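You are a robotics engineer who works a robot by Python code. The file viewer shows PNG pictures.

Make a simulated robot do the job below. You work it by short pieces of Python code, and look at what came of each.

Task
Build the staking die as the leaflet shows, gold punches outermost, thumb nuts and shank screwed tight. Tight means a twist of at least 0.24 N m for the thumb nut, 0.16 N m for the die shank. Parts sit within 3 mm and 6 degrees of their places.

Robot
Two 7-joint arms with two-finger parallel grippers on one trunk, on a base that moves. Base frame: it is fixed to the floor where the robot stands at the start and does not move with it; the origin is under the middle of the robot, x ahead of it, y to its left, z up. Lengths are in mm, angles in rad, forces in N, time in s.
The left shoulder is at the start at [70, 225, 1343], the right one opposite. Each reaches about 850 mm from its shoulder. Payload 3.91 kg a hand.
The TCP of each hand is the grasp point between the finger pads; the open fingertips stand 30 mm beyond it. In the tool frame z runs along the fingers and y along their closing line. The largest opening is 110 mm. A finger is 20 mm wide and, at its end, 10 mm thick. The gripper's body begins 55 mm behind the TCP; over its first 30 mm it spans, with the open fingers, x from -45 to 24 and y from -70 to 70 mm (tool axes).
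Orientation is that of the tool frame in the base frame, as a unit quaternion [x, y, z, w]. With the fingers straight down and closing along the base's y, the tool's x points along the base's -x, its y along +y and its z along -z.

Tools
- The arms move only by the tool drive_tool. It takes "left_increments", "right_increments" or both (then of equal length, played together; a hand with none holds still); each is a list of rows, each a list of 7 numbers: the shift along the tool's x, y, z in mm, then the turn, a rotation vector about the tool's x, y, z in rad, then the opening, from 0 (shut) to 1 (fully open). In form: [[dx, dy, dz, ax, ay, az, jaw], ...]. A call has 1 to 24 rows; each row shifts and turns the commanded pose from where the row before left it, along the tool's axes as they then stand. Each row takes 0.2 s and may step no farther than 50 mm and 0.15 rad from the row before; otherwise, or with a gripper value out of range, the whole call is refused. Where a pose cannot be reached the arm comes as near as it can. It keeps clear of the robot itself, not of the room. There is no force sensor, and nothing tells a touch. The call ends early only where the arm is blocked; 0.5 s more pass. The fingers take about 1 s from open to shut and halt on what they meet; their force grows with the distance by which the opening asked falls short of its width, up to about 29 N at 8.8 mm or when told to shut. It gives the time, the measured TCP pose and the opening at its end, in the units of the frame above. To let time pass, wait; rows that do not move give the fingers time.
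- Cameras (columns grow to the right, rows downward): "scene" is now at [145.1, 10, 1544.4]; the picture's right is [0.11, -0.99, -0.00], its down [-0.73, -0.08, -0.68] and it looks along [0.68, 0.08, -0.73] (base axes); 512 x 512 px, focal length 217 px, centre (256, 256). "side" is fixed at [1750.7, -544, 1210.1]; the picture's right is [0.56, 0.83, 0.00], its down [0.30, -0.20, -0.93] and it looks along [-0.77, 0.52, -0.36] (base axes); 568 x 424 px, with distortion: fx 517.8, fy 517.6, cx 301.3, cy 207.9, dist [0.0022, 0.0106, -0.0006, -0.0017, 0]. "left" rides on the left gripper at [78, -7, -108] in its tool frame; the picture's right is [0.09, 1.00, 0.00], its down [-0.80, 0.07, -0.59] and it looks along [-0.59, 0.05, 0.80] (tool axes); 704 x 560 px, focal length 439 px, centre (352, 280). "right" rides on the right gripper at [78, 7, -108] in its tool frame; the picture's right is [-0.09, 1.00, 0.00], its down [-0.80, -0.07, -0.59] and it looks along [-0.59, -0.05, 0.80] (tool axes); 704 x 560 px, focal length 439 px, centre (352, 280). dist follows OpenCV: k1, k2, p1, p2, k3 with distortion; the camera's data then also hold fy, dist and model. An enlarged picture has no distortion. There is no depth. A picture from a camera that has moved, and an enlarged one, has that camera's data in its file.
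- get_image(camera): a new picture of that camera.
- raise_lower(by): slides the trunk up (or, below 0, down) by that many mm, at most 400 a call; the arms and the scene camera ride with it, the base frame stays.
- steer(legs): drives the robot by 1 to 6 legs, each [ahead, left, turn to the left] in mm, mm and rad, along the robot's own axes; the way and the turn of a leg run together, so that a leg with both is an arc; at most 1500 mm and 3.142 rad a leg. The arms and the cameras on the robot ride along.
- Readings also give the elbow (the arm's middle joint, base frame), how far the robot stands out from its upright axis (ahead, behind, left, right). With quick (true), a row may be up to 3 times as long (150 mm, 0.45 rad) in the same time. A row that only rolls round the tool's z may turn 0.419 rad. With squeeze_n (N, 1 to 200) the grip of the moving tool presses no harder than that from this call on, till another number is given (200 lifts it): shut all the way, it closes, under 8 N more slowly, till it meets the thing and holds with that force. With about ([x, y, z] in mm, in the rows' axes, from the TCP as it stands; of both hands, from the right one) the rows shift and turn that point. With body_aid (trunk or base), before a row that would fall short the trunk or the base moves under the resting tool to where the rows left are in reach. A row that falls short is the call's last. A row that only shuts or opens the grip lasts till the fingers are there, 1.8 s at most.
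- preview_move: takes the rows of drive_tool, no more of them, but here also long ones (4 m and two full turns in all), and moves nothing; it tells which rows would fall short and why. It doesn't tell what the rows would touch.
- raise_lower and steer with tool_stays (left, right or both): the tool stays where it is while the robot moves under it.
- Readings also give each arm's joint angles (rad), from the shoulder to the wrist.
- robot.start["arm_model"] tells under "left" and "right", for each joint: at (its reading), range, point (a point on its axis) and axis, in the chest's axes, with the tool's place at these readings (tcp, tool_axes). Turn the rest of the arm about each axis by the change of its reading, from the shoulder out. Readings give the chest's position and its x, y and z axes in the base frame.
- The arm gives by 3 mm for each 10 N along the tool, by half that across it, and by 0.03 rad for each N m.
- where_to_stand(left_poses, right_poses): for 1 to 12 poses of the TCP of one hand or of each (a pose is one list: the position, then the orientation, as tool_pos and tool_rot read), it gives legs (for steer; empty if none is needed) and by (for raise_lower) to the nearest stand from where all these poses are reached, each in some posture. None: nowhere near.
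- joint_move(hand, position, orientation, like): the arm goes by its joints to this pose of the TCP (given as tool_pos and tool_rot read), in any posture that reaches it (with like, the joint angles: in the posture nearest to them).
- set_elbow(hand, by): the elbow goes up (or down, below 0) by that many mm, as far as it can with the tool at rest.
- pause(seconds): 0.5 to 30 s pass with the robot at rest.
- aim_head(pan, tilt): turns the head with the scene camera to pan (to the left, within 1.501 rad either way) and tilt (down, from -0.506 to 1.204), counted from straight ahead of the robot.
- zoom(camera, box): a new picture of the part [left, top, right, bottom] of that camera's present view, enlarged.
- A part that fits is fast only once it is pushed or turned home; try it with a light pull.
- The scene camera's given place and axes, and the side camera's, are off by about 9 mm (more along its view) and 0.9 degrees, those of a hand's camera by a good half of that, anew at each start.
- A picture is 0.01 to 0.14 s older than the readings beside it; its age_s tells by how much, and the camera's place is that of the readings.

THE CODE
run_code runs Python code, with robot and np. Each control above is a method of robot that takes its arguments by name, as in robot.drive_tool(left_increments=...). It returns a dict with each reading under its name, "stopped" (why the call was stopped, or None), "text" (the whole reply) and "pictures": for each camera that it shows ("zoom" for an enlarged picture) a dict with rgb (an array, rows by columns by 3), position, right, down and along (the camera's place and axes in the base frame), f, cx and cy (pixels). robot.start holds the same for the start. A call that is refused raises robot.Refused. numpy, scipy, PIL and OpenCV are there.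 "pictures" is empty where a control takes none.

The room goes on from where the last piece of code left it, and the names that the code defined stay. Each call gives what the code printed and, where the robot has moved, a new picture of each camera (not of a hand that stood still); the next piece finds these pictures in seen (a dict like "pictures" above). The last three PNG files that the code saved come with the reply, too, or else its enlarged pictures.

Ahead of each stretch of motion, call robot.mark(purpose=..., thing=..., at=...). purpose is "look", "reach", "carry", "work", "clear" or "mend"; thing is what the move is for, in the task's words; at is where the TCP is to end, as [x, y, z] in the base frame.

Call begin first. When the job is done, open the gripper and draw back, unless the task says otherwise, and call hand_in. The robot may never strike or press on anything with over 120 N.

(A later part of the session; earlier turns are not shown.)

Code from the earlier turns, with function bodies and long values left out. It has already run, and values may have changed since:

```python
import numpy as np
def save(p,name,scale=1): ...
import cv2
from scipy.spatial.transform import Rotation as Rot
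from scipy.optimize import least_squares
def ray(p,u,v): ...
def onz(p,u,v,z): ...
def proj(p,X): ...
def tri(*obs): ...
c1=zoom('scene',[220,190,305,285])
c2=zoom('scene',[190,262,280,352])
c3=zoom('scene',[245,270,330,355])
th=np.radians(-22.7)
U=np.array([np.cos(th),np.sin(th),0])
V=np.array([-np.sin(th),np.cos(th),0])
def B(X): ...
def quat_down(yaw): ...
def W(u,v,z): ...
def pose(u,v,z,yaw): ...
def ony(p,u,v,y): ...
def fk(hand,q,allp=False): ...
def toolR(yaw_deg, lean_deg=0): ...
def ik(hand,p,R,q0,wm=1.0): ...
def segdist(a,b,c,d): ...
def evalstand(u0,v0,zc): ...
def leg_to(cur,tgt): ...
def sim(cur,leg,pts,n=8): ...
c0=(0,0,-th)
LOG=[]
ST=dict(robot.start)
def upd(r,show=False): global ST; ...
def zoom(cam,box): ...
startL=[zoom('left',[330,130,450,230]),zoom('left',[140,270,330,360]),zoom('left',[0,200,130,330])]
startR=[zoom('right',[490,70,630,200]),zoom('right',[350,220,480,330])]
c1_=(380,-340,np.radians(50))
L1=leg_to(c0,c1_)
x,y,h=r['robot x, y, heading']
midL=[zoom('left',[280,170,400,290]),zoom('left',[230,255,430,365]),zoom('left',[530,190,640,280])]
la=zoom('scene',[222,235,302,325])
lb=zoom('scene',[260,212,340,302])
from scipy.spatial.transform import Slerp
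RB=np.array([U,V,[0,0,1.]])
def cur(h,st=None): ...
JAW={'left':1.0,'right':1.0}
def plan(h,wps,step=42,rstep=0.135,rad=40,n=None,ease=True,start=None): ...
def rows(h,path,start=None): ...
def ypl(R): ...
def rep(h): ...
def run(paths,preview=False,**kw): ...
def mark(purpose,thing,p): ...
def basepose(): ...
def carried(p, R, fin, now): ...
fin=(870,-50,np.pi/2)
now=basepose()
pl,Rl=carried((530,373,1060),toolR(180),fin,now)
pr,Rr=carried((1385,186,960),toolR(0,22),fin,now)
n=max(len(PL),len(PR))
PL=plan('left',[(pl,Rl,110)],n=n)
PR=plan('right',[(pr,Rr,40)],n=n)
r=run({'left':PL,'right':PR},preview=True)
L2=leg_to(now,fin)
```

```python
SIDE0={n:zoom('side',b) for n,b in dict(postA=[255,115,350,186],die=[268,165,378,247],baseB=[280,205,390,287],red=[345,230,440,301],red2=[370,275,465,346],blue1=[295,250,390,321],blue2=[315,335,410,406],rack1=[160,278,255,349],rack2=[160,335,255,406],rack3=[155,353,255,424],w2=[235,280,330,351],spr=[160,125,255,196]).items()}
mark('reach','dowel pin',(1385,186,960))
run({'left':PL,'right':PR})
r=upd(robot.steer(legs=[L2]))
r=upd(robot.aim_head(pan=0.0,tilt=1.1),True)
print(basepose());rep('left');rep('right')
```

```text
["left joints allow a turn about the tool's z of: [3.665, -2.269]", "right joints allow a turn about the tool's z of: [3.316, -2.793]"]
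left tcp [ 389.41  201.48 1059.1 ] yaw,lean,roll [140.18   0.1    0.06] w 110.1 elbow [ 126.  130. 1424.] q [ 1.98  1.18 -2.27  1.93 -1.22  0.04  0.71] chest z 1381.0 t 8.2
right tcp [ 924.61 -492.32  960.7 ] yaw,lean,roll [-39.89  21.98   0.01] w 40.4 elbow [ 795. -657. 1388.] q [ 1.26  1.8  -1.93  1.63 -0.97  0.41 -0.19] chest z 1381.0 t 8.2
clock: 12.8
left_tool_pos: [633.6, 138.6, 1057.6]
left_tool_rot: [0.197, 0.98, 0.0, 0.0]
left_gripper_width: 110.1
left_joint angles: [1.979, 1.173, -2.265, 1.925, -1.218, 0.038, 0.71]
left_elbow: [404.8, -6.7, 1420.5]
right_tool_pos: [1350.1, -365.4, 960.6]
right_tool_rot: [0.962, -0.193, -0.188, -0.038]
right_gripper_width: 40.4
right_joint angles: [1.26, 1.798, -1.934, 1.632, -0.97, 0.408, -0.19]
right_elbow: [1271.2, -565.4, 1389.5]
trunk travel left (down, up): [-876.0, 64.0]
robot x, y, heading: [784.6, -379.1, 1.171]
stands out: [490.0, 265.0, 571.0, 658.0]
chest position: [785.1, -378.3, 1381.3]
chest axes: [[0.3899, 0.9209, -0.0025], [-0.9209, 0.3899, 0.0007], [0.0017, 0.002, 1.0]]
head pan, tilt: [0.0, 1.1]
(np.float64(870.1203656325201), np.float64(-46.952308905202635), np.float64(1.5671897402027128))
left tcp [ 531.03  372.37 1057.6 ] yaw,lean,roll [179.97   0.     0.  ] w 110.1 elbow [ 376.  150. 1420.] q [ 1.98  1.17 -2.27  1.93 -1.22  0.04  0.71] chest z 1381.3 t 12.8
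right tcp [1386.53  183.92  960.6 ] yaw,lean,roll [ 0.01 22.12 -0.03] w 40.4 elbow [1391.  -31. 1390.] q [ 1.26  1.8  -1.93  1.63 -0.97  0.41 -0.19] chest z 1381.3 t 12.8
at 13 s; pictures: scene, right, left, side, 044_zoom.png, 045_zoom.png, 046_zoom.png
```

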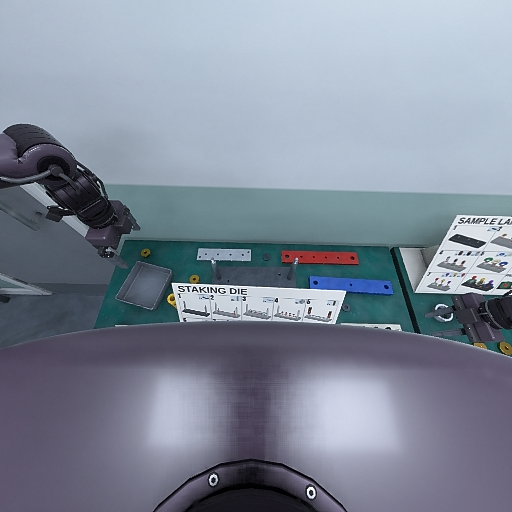

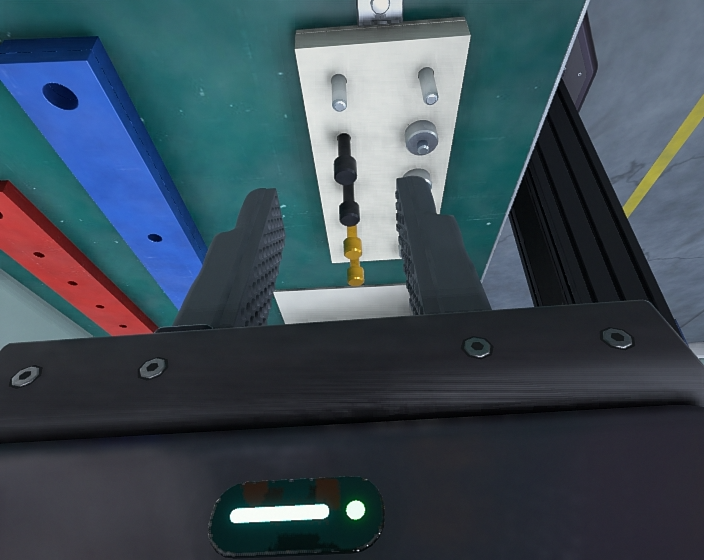

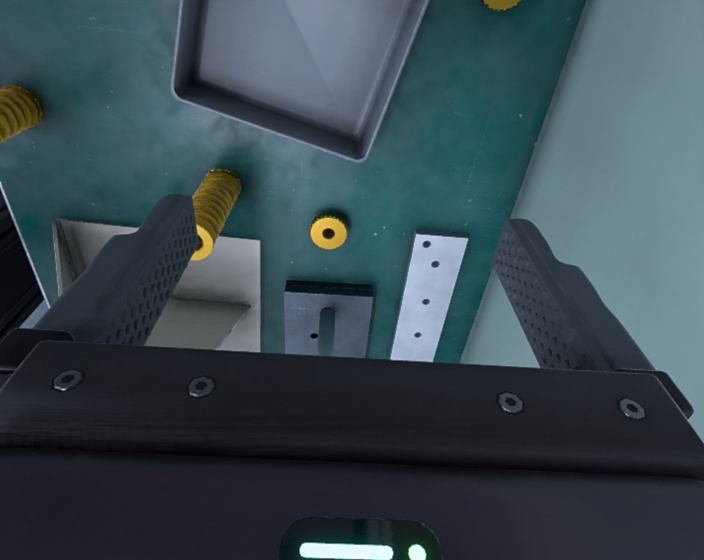

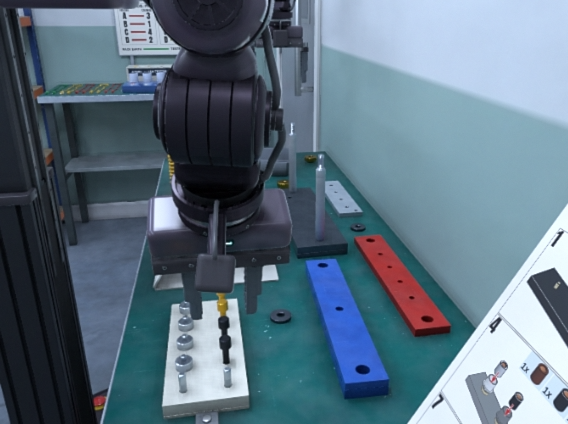

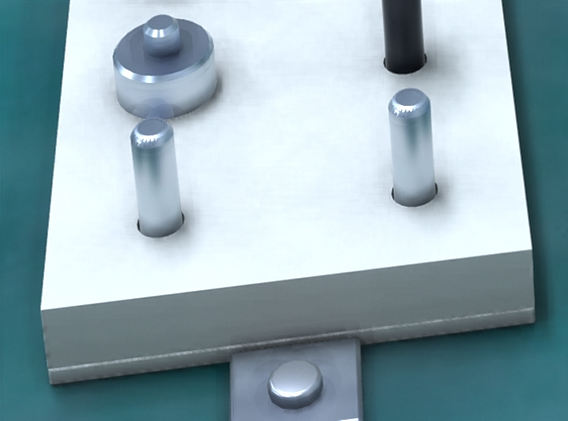

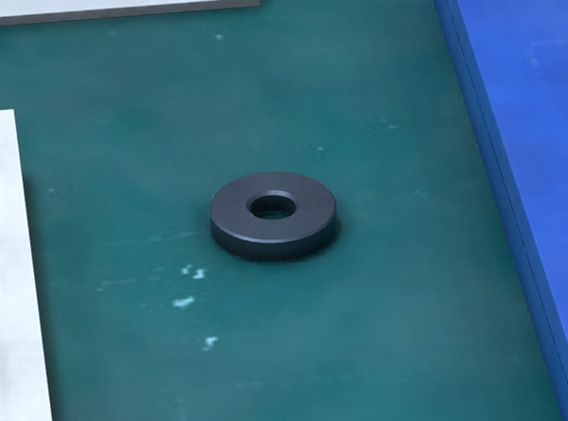

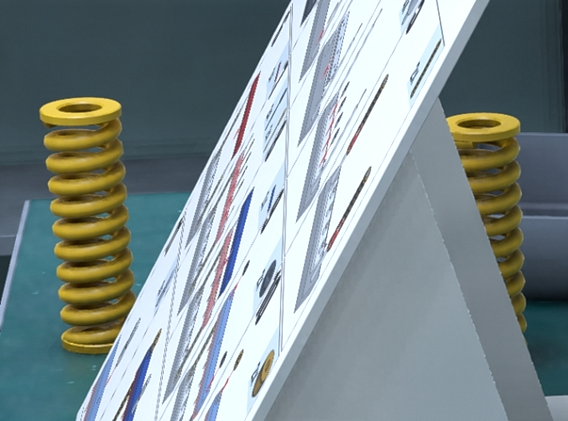

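```python
A_R=[zoom('right',[280,15,400,125]),zoom('right',[380,10,500,170]),zoom('right',[0,25,130,125]),zoom('right',[0,205,170,340]),zoom('right',[300,110,440,290])]
A_L=[zoom('left',[390,220,510,345]),zoom('left',[270,200,390,350])]
A_S=[zoom('scene',[180,225,266,311]),zoom('scene',[262,225,348,311]),zoom('scene',[315,235,401,321]),zoom('scene',[115,230,201,316])]
def tile(ps,name,cols=2,scale=1):
    ims=[p['rgb'] if isinstance(p,dict) else p for p in ps];h=max(i.shape[0] for i in ims);w=max(i.shape[1] for i in ims)
    rws=int(np.ceil(len(ims)/cols));T=np.zeros((h*rws,w*cols,3),np.uint8)
    for k,i in enumerate(ims): T[(k//cols)*h:(k//cols)*h+i.shape[0],(k%cols)*w:(k%cols)*w+i.shape[1]]=i
    save(T,name,scale)
tile(A_R[:4],'z1.png');tile([A_R[4]]+A_L,'z2.png');tile(A_S,'z3.png',scale=1.5)
np.set_printoptions(precision=4)
for h,p in (('right',A_R[0]),('left',A_L[0])):
    R=Rot.from_quat(ST[h+'_tool_rot']).as_matrix()
    print(h,R.T@(p['position']-ST[h+'_tool_pos']),R.T@p['right'],R.T@p['down'],R.T@p['along'],p['f'],p['cx'],p['cy'])
    p=robot.start['pictures'][h];R=Rot.from_quat(robot.start[h+'_tool_rot']).as_matrix()
    print(h,R.T@(p['position']-robot.start[h+'_tool_pos']),R.T@p['right'],R.T@p['down'],R.T@p['along'],p['f'],p['cx'],p['cy'])
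np.set_printoptions(precision=2)
print(RB@A_S[0]['position'])
```

```text
right [  76.0598    6.246  -108.8592] [-0.0857  0.9964  0.    ] [-0.8022 -0.069  -0.5931] [-0.5909 -0.0509  0.8051] 2232.7 413.1 1349.1
right [  78.5164    7.2    -108.1432] [-0.0878  0.9961 -0.0001] [-0.8005 -0.0707 -0.5951] [-0.5928 -0.0522  0.8036] 438.6 352.0 280.0
left [  78.4122   -5.6385 -108.1   ] [ 0.0889  0.996  -0.0012] [-0.8006  0.0708 -0.5948] [-0.5924  0.0538  0.8039] 1964.8 -87.0 268.8
left [  77.714    -6.3    -106.9448] [ 0.0881  0.9961 -0.0001] [-0.8007  0.0707 -0.5949] [-0.5925  0.0525  0.8038] 438.6 352.0 280.0
[ 871.82   74.4  1560.5 ]
at 13 s; pictures: z1.png, z2.png, z3.png
```

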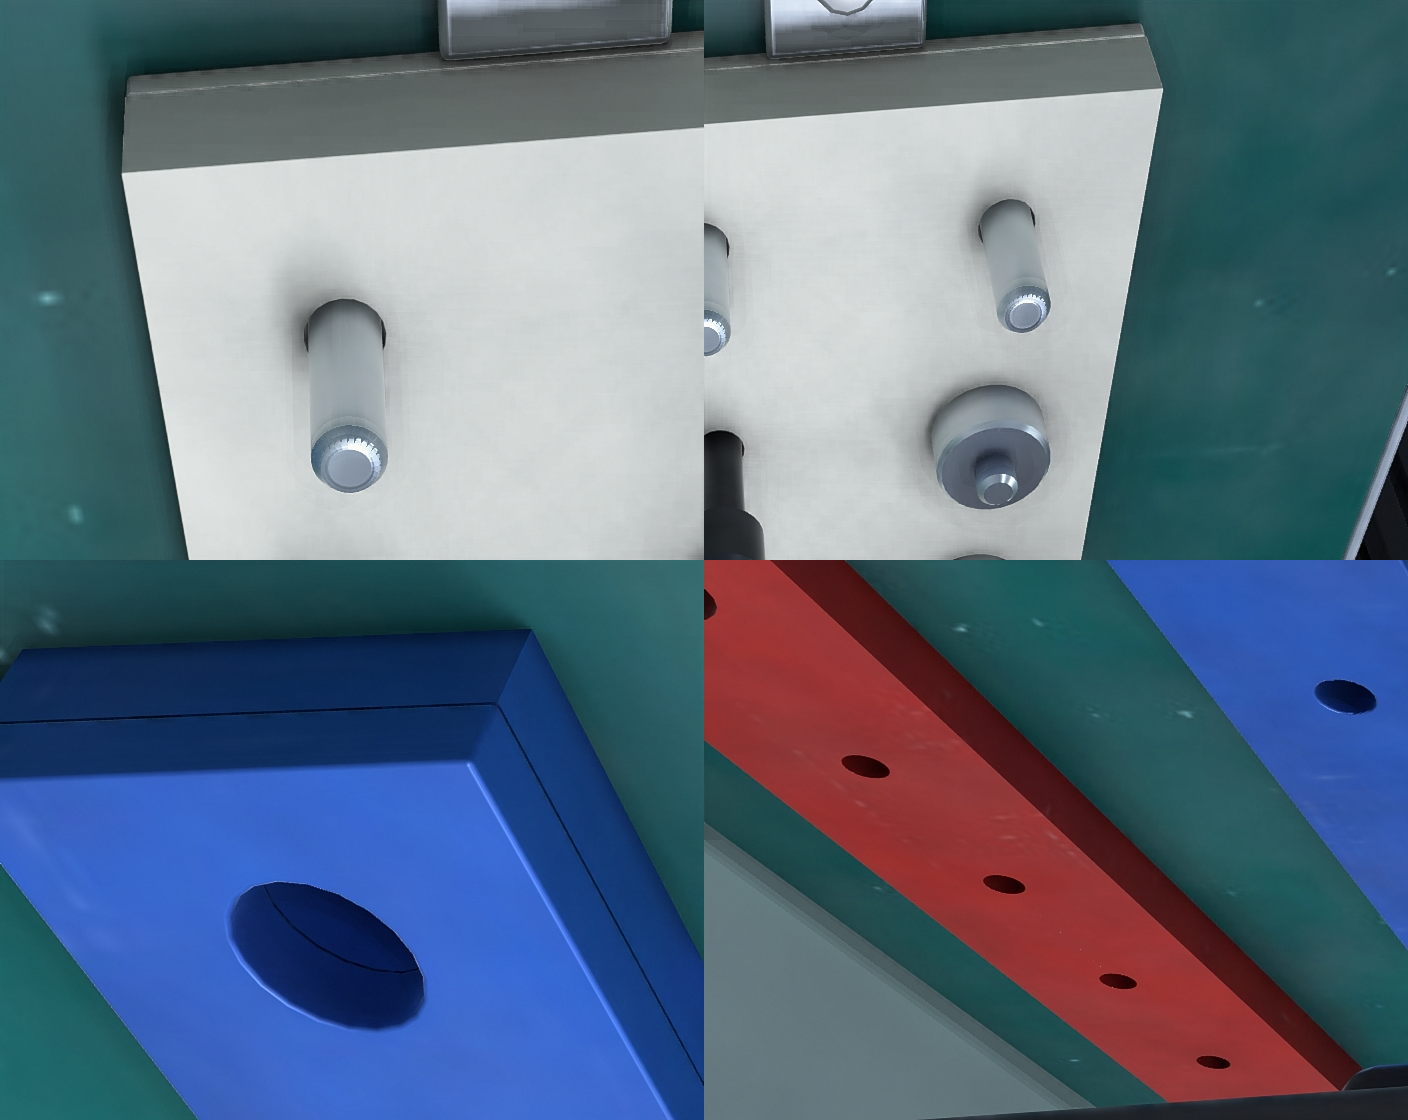

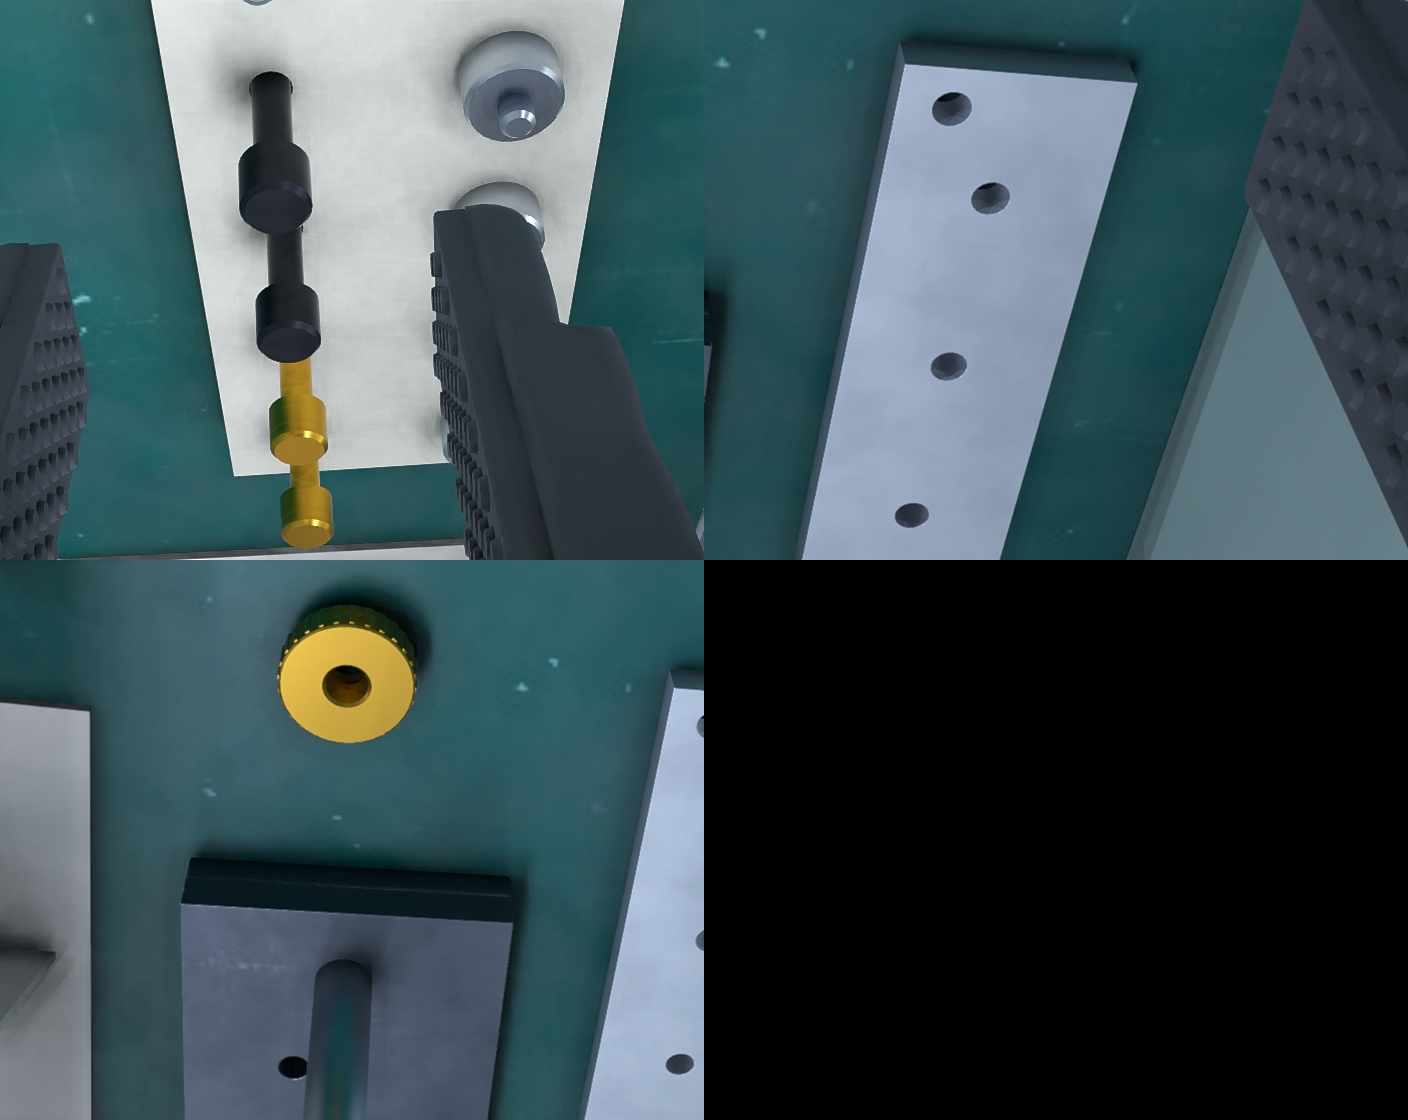

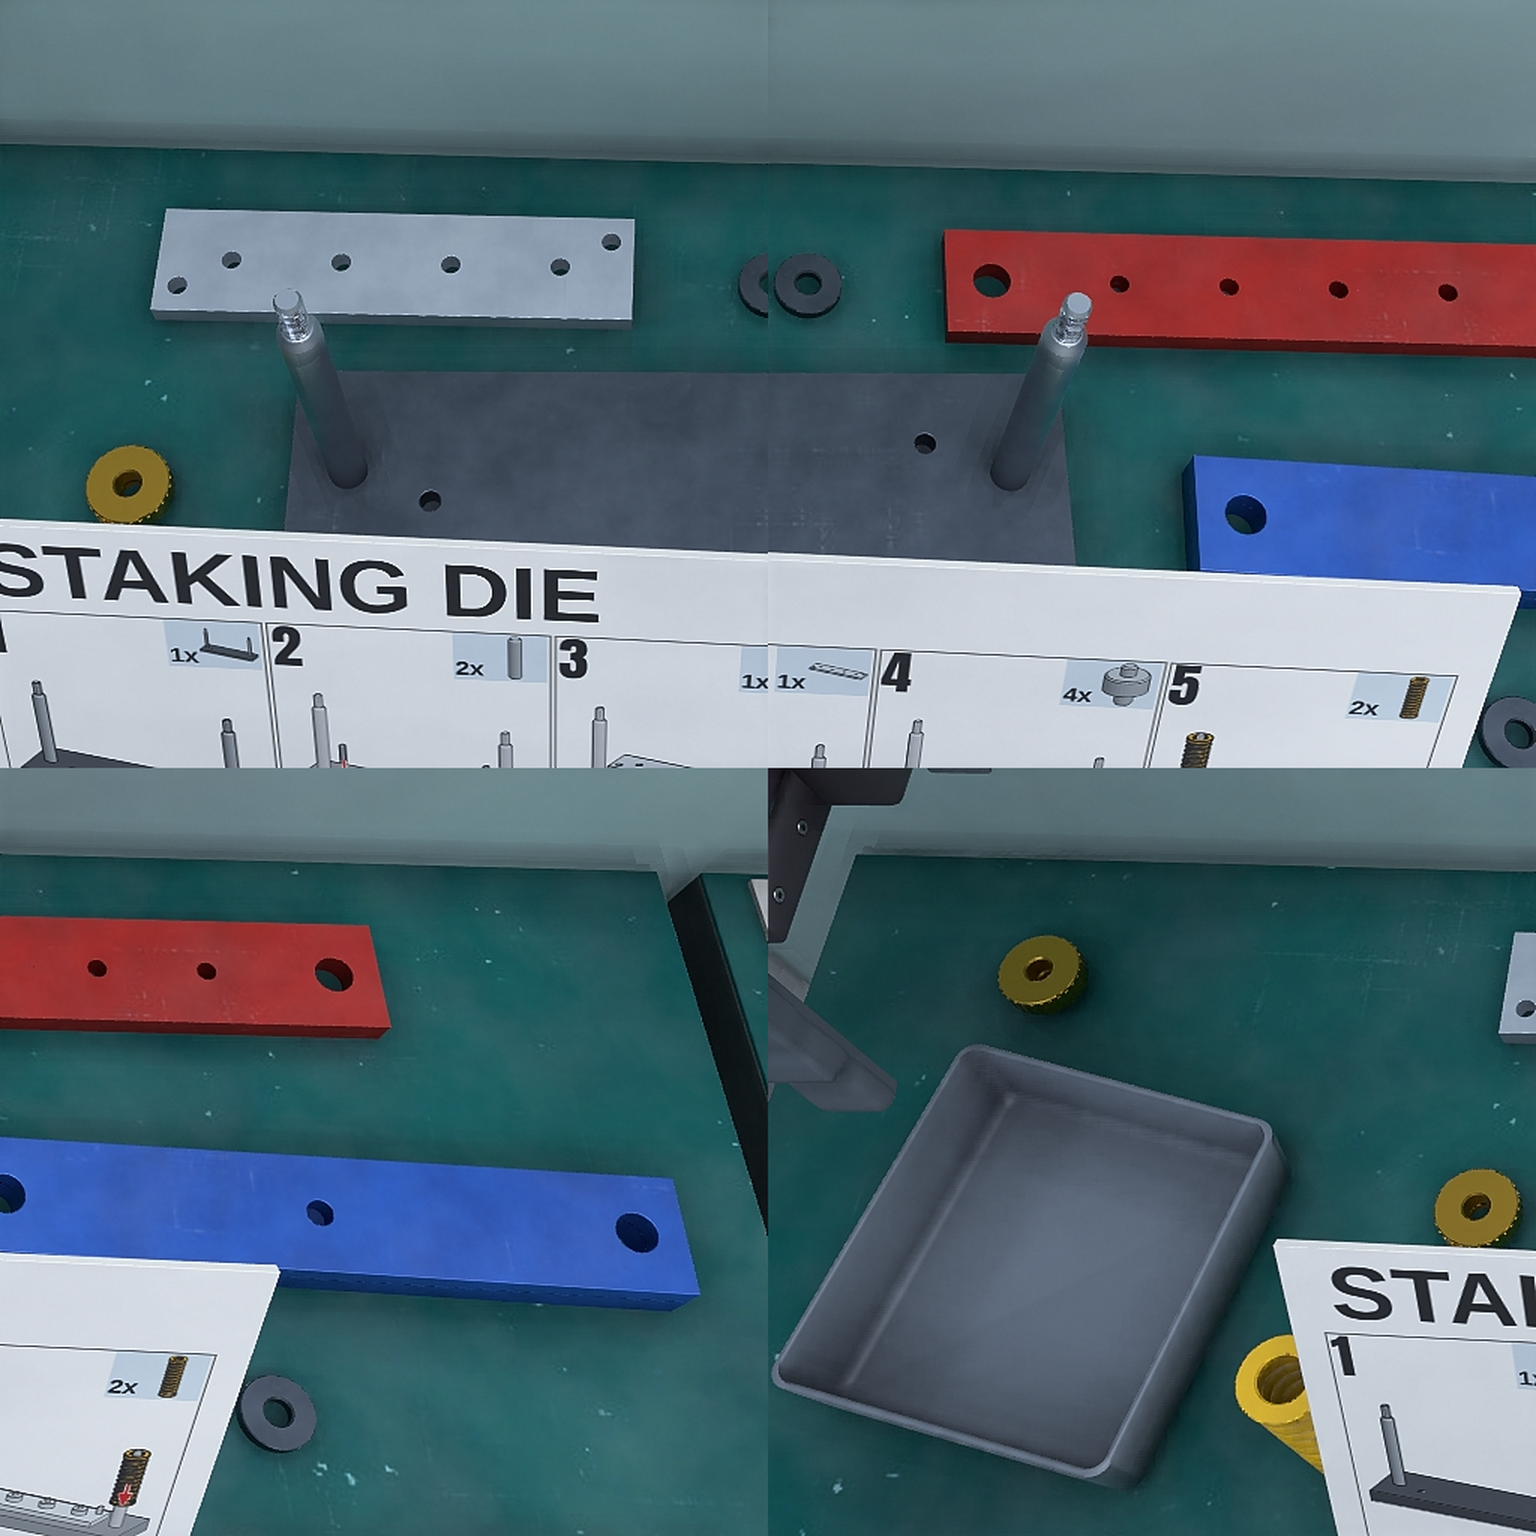

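```python
from scipy.ndimage import map_coordinates,gaussian_filter
from scipy.sparse import lil_matrix
VIEW={};OBS={};FEAT={};ZG={};MOUNT={c:np.zeros(6) for c in ('scene','side','left','right')};RAD={}
def vid(p):
    if 'cam' not in p: p['cam']='side' if p['rgb'].shape[1]==568 else 'scene'
    k=(p['cam'],)+tuple(np.round(p['position'],1))+tuple(np.round(p['along'],4))
    if k not in VIEW:
        Rm=Rot.from_matrix(RB@np.c_[p['right'],p['down'],p['along']]).as_matrix()
        VIEW[k]=dict(cam=p['cam'],p=RB@np.array(p['position']),R=Rm,d=np.zeros(6),st=p.get('st'))
    return k
def vpose(v,m=None,d=None):
    m=MOUNT[v['cam']] if m is None else m;d=v['d'] if d is None else d
    return v['p']+v['R']@m[:3]+d[:3],Rot.from_rotvec(d[3:]).as_matrix()@v['R']@Rot.from_rotvec(m[3:]).as_matrix()
def cpose(p): return vpose(VIEW[vid(p)])
def pj(p,X,pose=None):
    o,R=pose or cpose(p);Y=(np.asarray(X,float)-o)@R
    return np.stack([p['cx']+p['f']*Y[...,0]/Y[...,2],p['cy']+p['f']*Y[...,1]/Y[...,2]],-1)
def bp(p,u,v,z,ax=2,pose=None):
    o,R=pose or cpose(p);d=R@np.array([(u-p['cx'])/p['f'],(v-p['cy'])/p['f'],1]);return o+d*(z-o[ax])/d[ax]
def samp(p,uv,sg=0.8):
    key='_g%g'%sg
    if key not in p: p[key]=gaussian_filter(p['rgb'].astype(float),(sg,sg,0))
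    g=p[key];return np.stack([map_coordinates(g[...,c],[uv[...,1]-.5,uv[...,0]-.5],order=1,mode='nearest') for c in range(3)],-1)
def fitcirc(p,C,r,band=0.35,arc=None,pose=None,fixr=False,it=3,sign=0):
    C=np.array(C,float);a=np.radians(np.linspace(*(arc or (0,360)),72,endpoint=False));e=np.c_[np.cos(a),np.sin(a),0*a]
    for k in range(it):
        t=np.linspace(-1,1,61)*band*r;uv=pj(p,C+e[:,None,:]*(r+t)[None,:,None],pose);I=samp(p,uv)
        G=np.gradient(I,axis=1);g=np.linalg.norm(G,axis=2) if sign==0 else np.maximum(sign*G.sum(2),0)+1e-6
        i=np.clip(g.argmax(1),2,58);ii=i[:,None]+np.arange(-2,3);w=np.take_along_axis(g,ii,1)**2;rr=r+(t[ii]*w).sum(1)/w.sum(1)
        E=C[:2]+e[:,:2]*rr[:,None];gw=g.max(1);gw=np.minimum(gw/np.median(gw),1)
        s=least_squares(lambda x:gw*(np.linalg.norm(E-x[:2],axis=1)-(r if fixr else x[2])),[C[0],C[1],r],loss='cauchy',f_scale=max(0.015*r,0.04))
        C[:2]=s.x[:2];r=r if fixr else s.x[2];band=max(band*.55,.06)
    p.setdefault('_dr',[]).append(pj(p,C+e*r,pose))
    return C,r,np.median(np.abs(s.fun))
def addpt(p,n,u,v,sig=1.0,z=None,zg=None):
    k=vid(p);OBS[(k,n)]=((u-p['cx'])/p['f'],(v-p['cy'])/p['f'],sig/p['f'])
    if n not in FEAT: FEAT[n]=bp(p,u,v,z);ZG[n]=zg or n
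    p.setdefault('_dr',[]).append(np.array([[u,v]]))
def addc(p,n,u,v,z,r,zg=None,sig=.4,**kw):
    C,rr,e=fitcirc(p,bp(p,u,v,z),r,**kw);uv=pj(p,C);addpt(p,n,*uv,sig=sig,z=z,zg=zg);RAD.setdefault(n,[]).append(rr);return C,rr,e
def drawn(p):
    im=p['rgb'].copy()
    for d in p.get('_dr',[]):
        for q in d:
            if np.all(np.abs(q)<5000): cv2.circle(im,(int((q[0]-.5)*8),int((q[1]-.5)*8)),6 if len(d)>1 else 14,(255,0,255) if len(d)>1 else (0,255,0),-1,cv2.LINE_AA,3)
    return im
tile([SIDE0[k] for k in ('postA','die','baseB','red','red2','blue1')],'z1.png',cols=3)
tile([SIDE0[k] for k in ('blue2','rack1','rack2','rack3','w2','spr')],'z2.png',cols=3)
tile([startL[0],startL[1],midL[0],midL[1]],'z3.png')
for a in (startL[0],midL[0],A_L[0]): print(a['position'],a['st']['left_tool_pos'])
```

```text
[ 461.5  218.9 1139.7] [539.0, 225.2, 1032.6]
[ 531.2  -56.3 1191.1] [596.7, -14.3, 1083.7]
[ 559.1  163.7 1165.7] [633.6, 138.6, 1057.6]
at 13 s; pictures: z1.png, z2.png, z3.png
```

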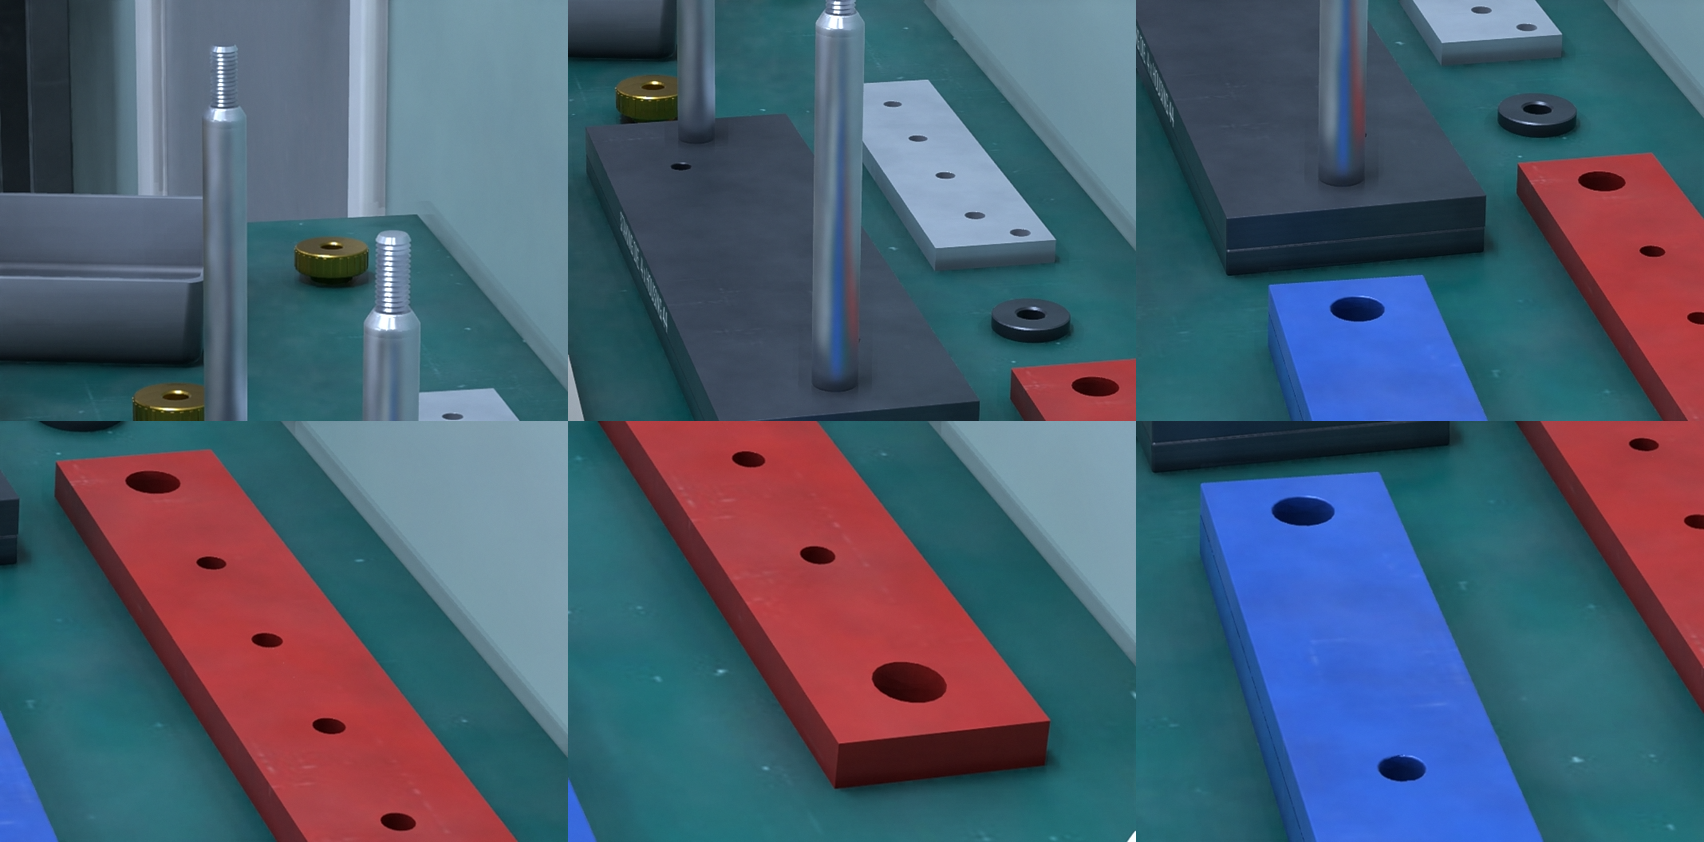

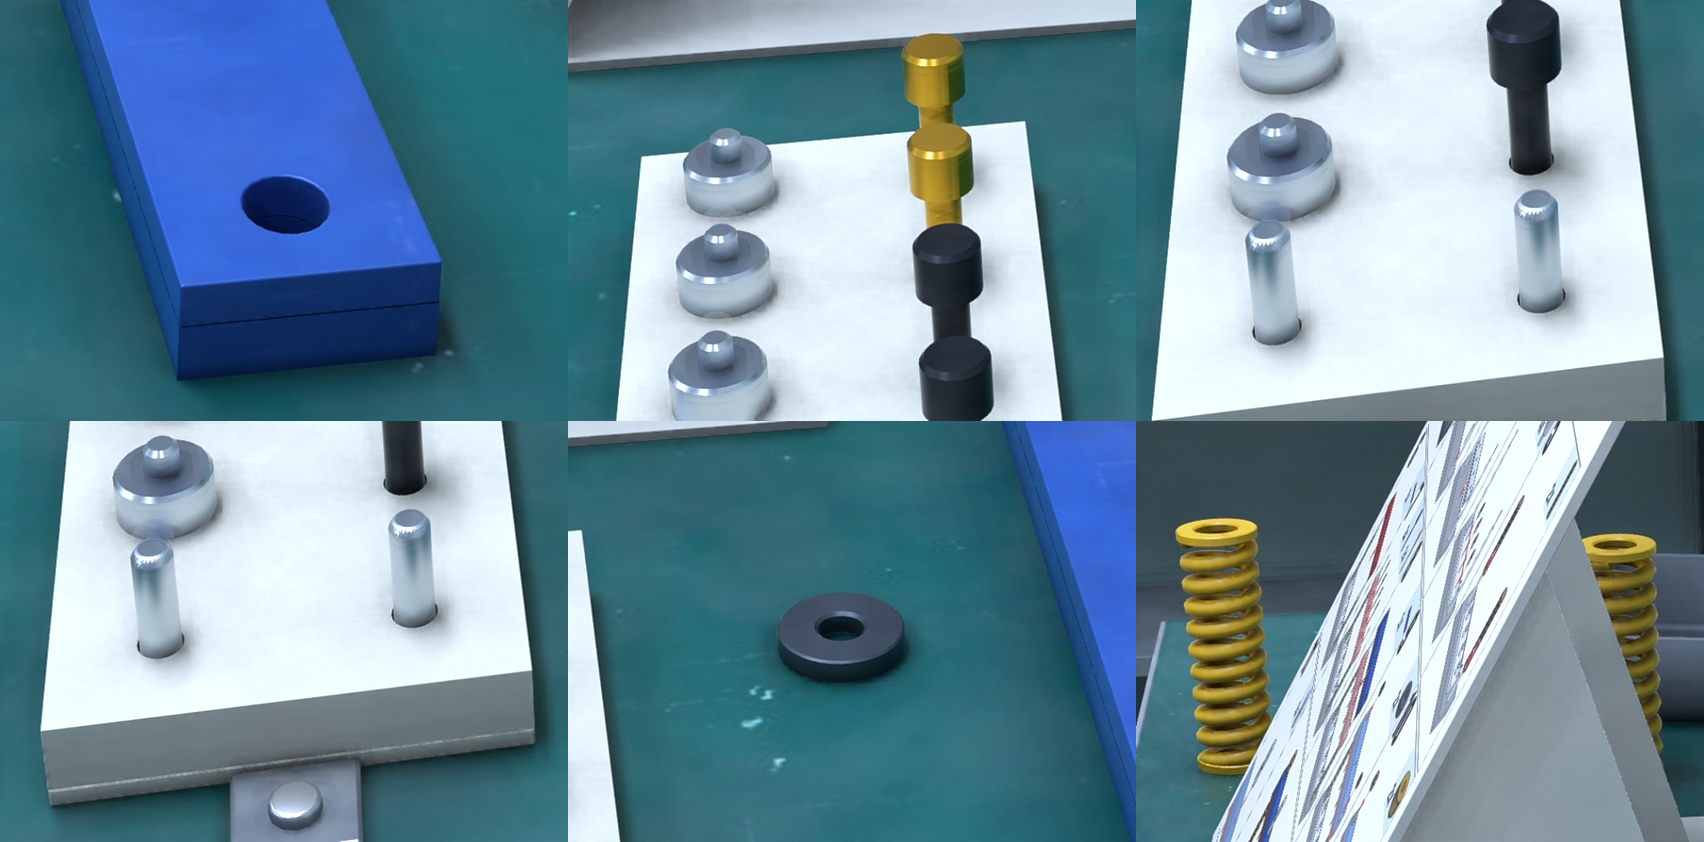

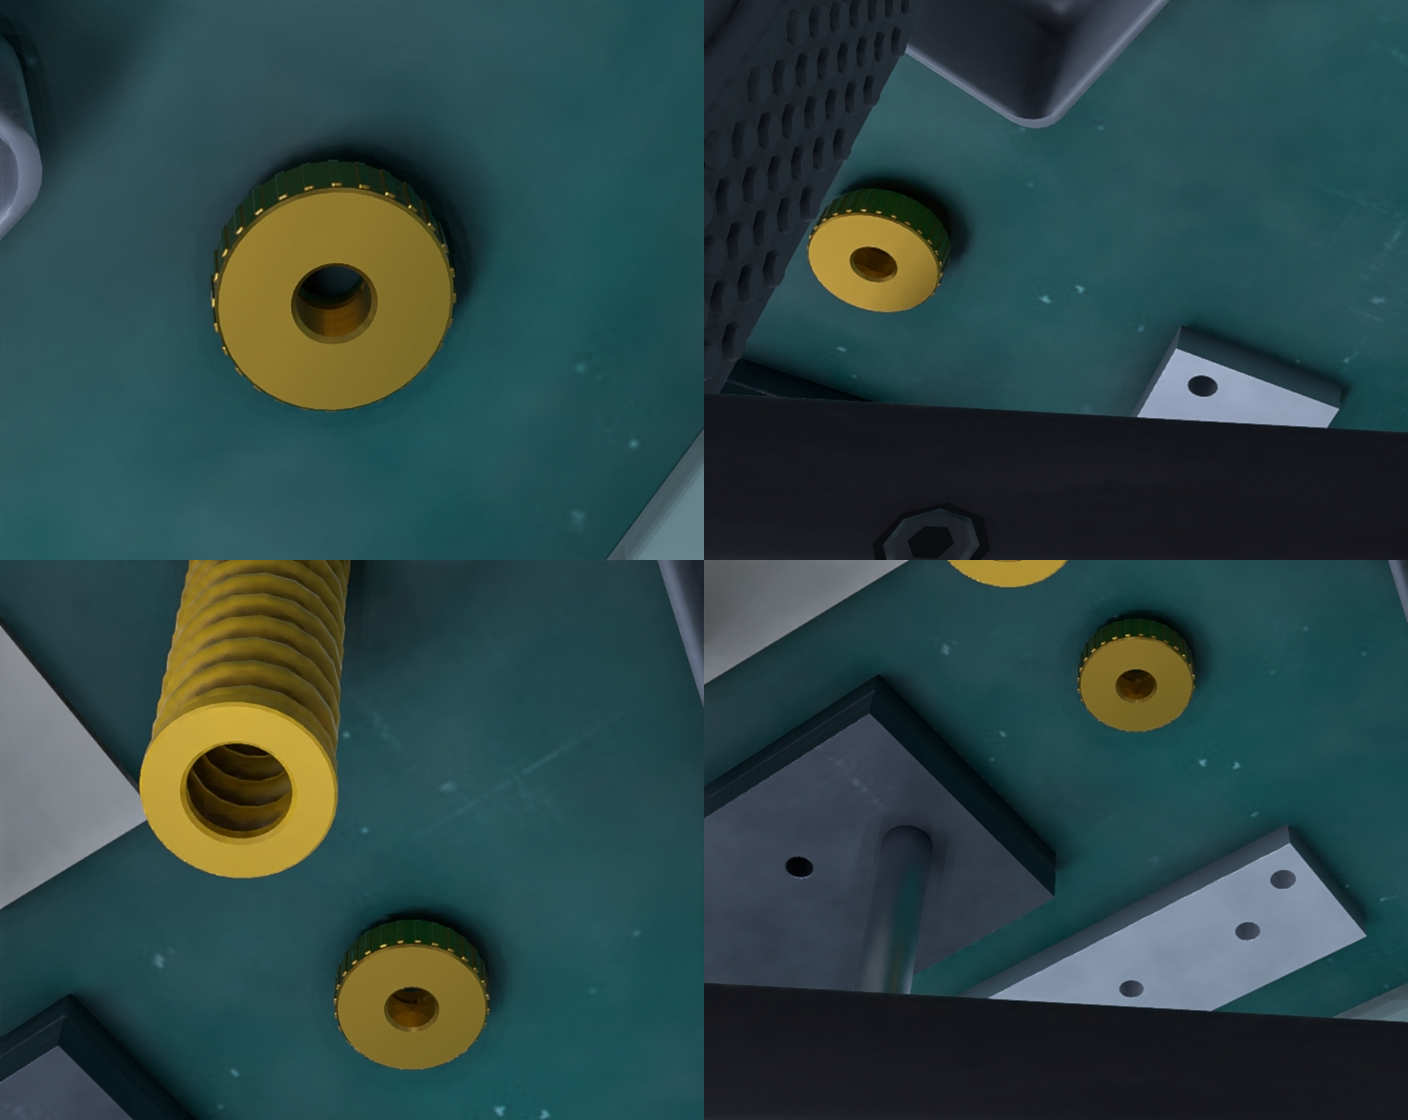

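```python
KIND={'die_':(808,4.4,'dieT'),'red_H':(810,8.5,'redT'),'red_h':(810,4.4,'redT'),'blue_H':(820,8.5,'blueT'),'blue_h':(820,5.3,'blueT'),'hole':(819,4.4,'baseT'),'nut':(817,17,'nutT'),'wash':(805,14,'washT'),'spring':(900,16,'sprT')}
PK={'post':(976,'postT'),'baseT':(819,'baseT'),'baseB':(800,'table'),'dieT':(808,'dieT'),'dieB':(800,'table'),'redT':(810,'redT'),'redB':(800,'table'),'blueT':(820,'blueT'),'blueB':(800,'table'),'rackT':(815,'rackT'),'rackB':(800,'table'),'anv':(830,'anvT'),'pun':(850,'punT'),'dow':(838,'dowT'),'leaf':(1065,'leafT'),'shank':(860,'shankT')}
def ent(p,s,off=(0,0),sc=1):
    for it in s.split(';'):
        n,u,v=it.split();u=(float(u)-off[0])/sc;v=(float(v)-off[1])/sc
        k=[k for k in KIND if n.startswith(k)]
        if k:
            z,r,zg=KIND[k[0]]
            if r>12: C,rr,e=addc(p,n,u,v,z,r,zg,band=.1,sig=1.0)
            else: C,rr,e=addc(p,n,u,v,z,r,zg)
            d=np.linalg.norm(pj(p,C)-[u,v])
            if d>2.5: print('moved',n,p['cam'],round(d,1),round(rr,2))
        else:
            k=[k for k in PK if n.startswith(k)][0];addpt(p,n,u,v,sig=1.2,z=PK[k][0],zg=PK[k][1])
ent(A_S[0],'die_d1 177 285;die_h1 231 260;die_h2 341 262;die_h3 451 264;die_h4 560 267;die_d2 611 242;holeA 430 500;postA 287 301;dieT_Ab 165 209;dieT_Bb 634 220;dieT_Bf 633 321;dieT_Af 151 310',sc=1.5)
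ent(A_S[1],'wash1 807 283;red_H1 992 280;red_h1 1119 284;red_h2 1229 287;red_h3 1338 290;red_h4 1448 292;postB 1077 303;holeB 925 443;blue_H1 1245 514;leafB 1520 588',(768,0),1.5)
ent(A_S[2],'red_H2 334 974;blue_h 320 1212;blue_H2 637 1232;wash2 279 1411;redT_Bb 369 926;redT_Bf 391 1027;blueT_Bb 672 1178;blueT_Bf 700 1295',(0,768),1.5)
ent(A_S[3],'nut2 1039 968;nut1 1477 1206;leafA 1274 1240',(768,768),1.5)
ent(SIDE0['postA'],'postA 225 48;postB 393 236;nut2 332 246')
ent(SIDE0['die'],'holeA 113 166;die_h1 324 104;die_h2 350 138;die_h3 377 175;die_h4 407 215;die_d2 452 232;wash1 463 314;baseT_Af 18 128;baseT_Ab 218 114;dieT_Bf 366 248;dieT_Bb 487 239;dieB_Bf 367 270;dieB_Bb 487 262;dieT_Ab 358 80')
ent(SIDE0['baseB'],'baseT_Bf 91 218;baseT_Bb 350 196;baseB_Bf 92 275;baseB_Bb 348 251;red_H1 465 181;blue_H1 221 309')
ent(SIDE0['red'],'red_h1 211 142;red_h2 267 219')
ent(SIDE0['red2'],'red_h3 180 38;red_h4 249 134;red_H2 341 261;redT_Bf 270 323;redT_Bb 481 300;redB_Bf 268 367;redB_Bb 478 343')
ent(SIDE0['blue1'],'blue_h 266 347')
ent(SIDE0['blue2'],'blue_H2 285 204;blueT_Bf 182 288;blueT_Bb 441 262;blueB_Bf 178 380;blueB_Bb 437 354')
ent(SIDE0['rack1'],'anv1 157 134;anv2 153 230;anv3 148 337;pun1 365 46;pun2 371 135;pun3 379 238;pun4 387 351;rackT_Af 73 156;rackT_Ab 457 122')
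ent(SIDE0['rack3'],'dowF 152 127;dowK 409 96;anv4 162 22;rackT_Bf 41 310;rackT_Bb 532 250;rackB_Bf 50 384;rackB_Bb 535 322')
ent(SIDE0['w2'],'wash2 271 206');ent(SIDE0['spr'],'spring2 80 107;spring1 483 123')
ent(A_R[0],'dowK 349 468;rackT_Bb 122 173;rackB_Bb 129 76');ent(A_R[1],'dowF 320 313;anv4 295 492;rackT_Bf 459 89;rackB_Bf 438 24')
ent(A_R[2],'blue_H2 327 395;blueT_Bf 470 203;blueB_Bf 531 69');ent(A_R[3],'red_h4 161 206;red_h3 300 324;red_h2 414 421;red_h1 509 502;blue_h 641 137')
ent(A_R[4],'pun4 276 210;pun3 289 345;pun2 299 448;pun1 307 535;rackT_Ab 234 476')
ent(A_L[0],'die_d1 248 109;die_h1 286 198;die_h2 244 366;die_h3 208 515;dieT_Af 201 63;dieT_Ab 432 85');ent(A_L[1],'nut1 347 125;holeA 293 507;baseT_Af 181 345;baseT_Ab 512 363')
ent(startL[0],'nut2 335 301');ent(startL[1],'nut1 171 263;die_d1 499 386;dieT_Af 472 348;dieT_Ab 636 409')
ent(midL[0],'spring1 238 230;nut1 412 448');ent(midL[1],'holeA 95 307;die_d1 579 319;die_h1 543 371;die_h2 427 429;baseT_Af 167 153;baseT_Ab 351 336;dieT_Af 586 283;dieT_Ab 662 376')
ent(c1,'postA 511 432;postB 776 115;holeA 560 674;holeB 686 416;baseT_Af 567 789;baseT_Ab 378 710;baseT_Bb 678 336;die_d1 214 777;die_h1 217 733;die_h2 277 665;die_h3 334 600;die_h4 388 540;die_d2 388 504;red_H1 568 343;red_h1 618 288;red_h2 658 242;red_h3 697 199;red_h4 735 157;nut1 398 866;leafA 724 456',sc=2)
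ent(c2,'nut2 145 365;spring1 905 115;shank 887 738',sc=2);ent(c3,'spring2 692 365',sc=2);ent(startR[0],'shank 401 436')
SAMEXY={'baseB_Bf':'baseT_Bf','baseB_Bb':'baseT_Bb','dieB_Bf':'dieT_Bf','dieB_Bb':'dieT_Bb','redB_Bf':'redT_Bf','redB_Bb':'redT_Bb','blueB_Bf':'blueT_Bf','blueB_Bb':'blueT_Bb','rackB_Bf':'rackT_Bf','rackB_Bb':'rackT_Bb'}
SIGP,SIGR=0.5,0.0015
def BA(verbose=True):
    vs=[k for k in VIEW if any(o[0]==k for o in OBS)];fs=list(FEAT);xy=sorted({SAMEXY.get(f,f) for f in fs});zs=sorted(set(ZG[f] for f in fs));cs=list(MOUNT)
    iv={k:24+6*i for i,k in enumerate(vs)};o1=24+6*len(vs);ixy={f:o1+2*i for i,f in enumerate(xy)};o2=o1+2*len(xy);iz={g:o2+i for i,g in enumerate(zs)}
    x0=np.r_[np.concatenate([MOUNT[c] for c in cs]),np.concatenate([VIEW[k]['d'] for k in vs]),np.concatenate([FEAT[f][:2] for f in xy]),[np.mean([FEAT[f][2] for f in fs if ZG[f]==g]) for g in zs]]
    keys=list(OBS);ob=np.array([OBS[k] for k in keys]);vi=np.array([vs.index(k[0]) for k in keys]);ia=np.array([[ixy[SAMEXY.get(k[1],k[1])],ixy[SAMEXY.get(k[1],k[1])]+1,iz[ZG[k[1]]]] for k in keys])
    ci=np.array([cs.index(VIEW[k]['cam']) for k in vs]);VP=np.array([VIEW[k]['p'] for k in vs]);VR=np.array([VIEW[k]['R'] for k in vs])
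    sm=np.concatenate([[6,6,9,.01,.01,.01] if c in('scene','side') else [3.5,3.5,5,.006,.006,.006] for c in cs])
    sv=np.concatenate([[.01]*3+[1e-5]*3 if VIEW[k]['cam']=='side' else [SIGP*VIEW[k].get('loose',1)]*3+[SIGR*VIEW[k].get('loose',1)]*3 for k in vs])
    def f(x):
        m=x[:24].reshape(4,6)[ci];d=x[24:o1].reshape(-1,6)
        o=VP+np.einsum('nij,nj->ni',VR,m[:,:3])+d[:,:3];R=Rot.from_rotvec(d[:,3:]).as_matrix()@VR@Rot.from_rotvec(m[:,3:]).as_matrix()
        Y=np.einsum('ni,nij->nj',x[ia]-o[vi],R[vi]);e=(Y[:,:2]/Y[:,2:]-ob[:,:2])/ob[:,2:]
        e=e/(1+(e/3)**2)**.25
        return np.r_[e.ravel(),x[:24]/sm,x[24:o1]/sv,(x[o1:]-x0[o1:])/300]
    s=least_squares(f,x0,x_scale=np.r_[sm,sv,np.ones(len(x0)-o1)],method='lm' if len(x0)<500 else 'trf',max_nfev=40*len(x0) if len(x0)<500 else 30);x=s.x
    for i,c in enumerate(cs): MOUNT[c]=x[6*i:6*i+6]
    for k in vs: VIEW[k]['d']=x[iv[k]:iv[k]+6]
    for n in fs: FEAT[n]=np.r_[x[ixy[SAMEXY.get(n,n)]:ixy[SAMEXY.get(n,n)]+2],x[iz[ZG[n]]]]
    e=s.fun[:2*len(keys)].reshape(-1,2);sd=np.sqrt(np.diag(np.linalg.inv(s.jac.T@s.jac)))
    print('BA rms',np.sqrt((e**2).mean()).round(2),'worst',[(keys[i][0][0],keys[i][1],e[i].round(1)) for i in np.argsort(-np.abs(e).max(1))[:4]])
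    if verbose:
        for i,c in enumerate(cs): print(c,MOUNT[c][:3],np.degrees(MOUNT[c][3:]),'sd',sd[6*i:6*i+3],np.degrees(sd[6*i+3:6*i+6]))
        for k in vs[-12:]: print(k[0],VIEW[k]['d'][:3],VIEW[k]['d'][3:]*1000)
        print({g:round(float(x[iz[g]]),1) for g in zs},'sd z',sd[iz['table']].round(2))
BA()
for n in sorted(FEAT): print(n,FEAT[n],np.array(RAD.get(n,[])))
tile([drawn(p) for p in (A_R[2],A_R[3],A_L[0],A_L[1])],'z1.png');tile([drawn(p) for p in A_S],'z2.png',scale=1.5)
```

```text
moved spring1 side 4.3 16.99
moved blue_H2 right 4.1 8.37
moved spring1 left 2.6 15.89
BA rms 0.39 worst [('right', 'blueT_Bf', array([ 0.1, -1.4])), ('right', 'pun2', array([0.1, 1.4])), ('side', 'pun2', array([0.1, 1.3])), ('right', 'blueB_Bf', array([-0.6,  1.3]))]
scene [-0.01  2.5  -1.76] [ 0.67  0.71 -0.77] sd [1.45 1.81 3.07] [0.09 0.1  0.12]
side [-4.23 -1.45 13.02] [-0.24 -0.03 -0.07] sd [2.27 1.99 3.67] [0.04 0.11 0.07]
left [ 0.54  0.15 -3.6 ] [ 0.34 -0.23  0.4 ] sd [1.21 1.55 2.24] [0.12 0.12 0.12]
right [ 3.94  5.09 -0.05] [-0.29  0.39  0.3 ] sd [1.82 1.78 2.69] [0.1  0.13 0.12]
scene [-0.11  0.1  -0.05] [0.03 0.37 0.22]
side [-0. -0. -0.] [ 0. -0.  0.]
right [ 0.11 -0.07 -0.1 ] [-0.22 -0.38  0.39]
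left [-0.02 -0.11  0.22] [-0.07 -0.75 -0.08]
left [-0.15  0.04 -0.03] [ 0.45  0.43 -0.31]
left [ 0.07  0.11 -0.16] [-1.    0.21 -0.11]
scene [-0.06 -0.16  0.01] [-0.51 -0.55 -0.29]
right [0.21 0.1  0.11] [ 0.44 -0.62 -0.29]
{'anvT': 834.5, 'baseT': 821.3, 'blueT': 821.6, 'dieT': 809.6, 'dowT': 840.7, 'leafT': 1063.9, 'nutT': 815.2, 'postT': 975.8, 'punT': 855.3, 'rackT': 817.4, 'redT': 811.7, 'shankT': 854.5, 'sprT': 899.2, 'table': 800.0, 'washT': 805.2} sd z 2.09
anv1 [1186.62  139.03  834.5 ] []
anv2 [1226.37  138.43  834.5 ] []
anv3 [1266.04  137.72  834.5 ] []
anv4 [1306.01  136.9   834.5 ] []
baseB_Bb [1027.17  412.43  800.  ] []
baseB_Bf [1027.25  323.15  800.  ] []
baseT_Ab [723.87 410.89 821.29] []
baseT_Af [724.5  321.54 821.29] []
baseT_Bb [1027.17  412.43  821.29] []
baseT_Bf [1027.25  323.15  821.29] []
blueB_Bb [1375.95  359.17  800.  ] []
blueB_Bf [1373.11  309.44  800.  ] []
blueT_Bb [1375.95  359.17  821.6 ] []
blueT_Bf [1373.11  309.44  821.6 ] []
blue_H1 [1099.31  350.2   821.6 ] [8.29 8.52]
blue_H2 [1354.67  335.37  821.6 ] [8.23 8.58 8.37]
blue_h [1226.95  342.81  821.6 ] [5.33 5.51 5.36]
dieB_Bb [862.95 492.02 800.  ] []
dieB_Bf [862.76 441.85 800.  ] []
dieT_Ab [655.49 494.77 809.59] []
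dieT_Af [654.45 444.9  809.59] []
dieT_Bb [862.95 492.02 809.59] []
dieT_Bf [862.76 441.85 809.59] []
die_d1 [664.79 456.85 809.59] [4.1  4.21 4.15 4.19 3.96]
die_d2 [853.09 480.31 809.59] [4.12 4.09 3.8 ]
die_h1 [686.99 469.58 809.59] [4.03 4.15 4.22 4.19 3.77]
die_h2 [734.9  468.94 809.59] [4.17 4.16 4.2  4.2  3.82]
die_h3 [782.89 468.31 809.59] [4.1  4.2  4.2  3.92]
die_h4 [830.91 467.6  809.59] [4.11 4.19 3.78]
dowF [1346.13  136.3   840.71] []
dowK [1346.66  184.01  840.71] []
holeA [782.11 353.46 821.29] [4.37 4.26 4.37 4.3  4.05]
holeB [969.95 380.28 821.29] [4.35 3.53]
leafA [ 675.63  255.41 1063.93] []
leafB [1096.18  238.56 1063.93] []
nut1 [657.28 362.47 815.16] [17.1  16.36 16.41 16.8  16.96]
nut2 [453.71 470.74 815.16] [17.17 17.7  16.57 17.  ]
postA [748.25 366.55 975.75] []
postB [1003.44  367.61  975.75] []
pun1 [1192.55  186.9   855.32] []
pun2 [1231.68  186.06  855.32] []
pun3 [1270.74  185.35  855.32] []
pun4 [1310.11  184.57  855.32] []
rackB_Bb [1366.12  204.43  800.  ] []
rackB_Bf [1364.22  114.6   800.  ] []
rackT_Ab [1166.24  208.25  817.44] []
rackT_Af [1164.06  118.16  817.44] []
rackT_Bb [1366.12  204.43  817.44] []
rackT_Bf [1364.22  114.6   817.44] []
redB_Bb [1280.54  481.36  800.  ] []
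redB_Bf [1279.68  431.49  800.  ] []
redT_Bb [1280.54  481.36  811.66] []
redT_Bf [1279.68  431.49  811.66] []
red_H1 [1004.26  461.67  811.66] [8.08 8.4  7.75]
red_H2 [1260.13  456.79  811.66] [8.06 8.46]
red_h1 [1060.2   460.64  811.66] [3.99 4.23 4.13 3.52]
red_h2 [1108.16  459.72  811.66] [4.   4.25 4.13 3.59]
red_h3 [1156.19  458.82  811.66] [3.96 4.27 4.17 3.54]
red_h4 [1204.16  457.86  811.66] [4.07 4.29 4.18 3.29]
shank [441.09 177.52 854.5 ] []
spring1 [622.94 265.08 899.24] [16.99 15.89 15.62]
spring2 [566.76 109.98 899.24] [16.95 15.53]
wash1 [924.28 463.05 805.24] [14.52 15.49]
wash2 [1201.51  265.53  805.24] [14.41 15.24]
at 13 s; pictures: z1.png, z2.png
```

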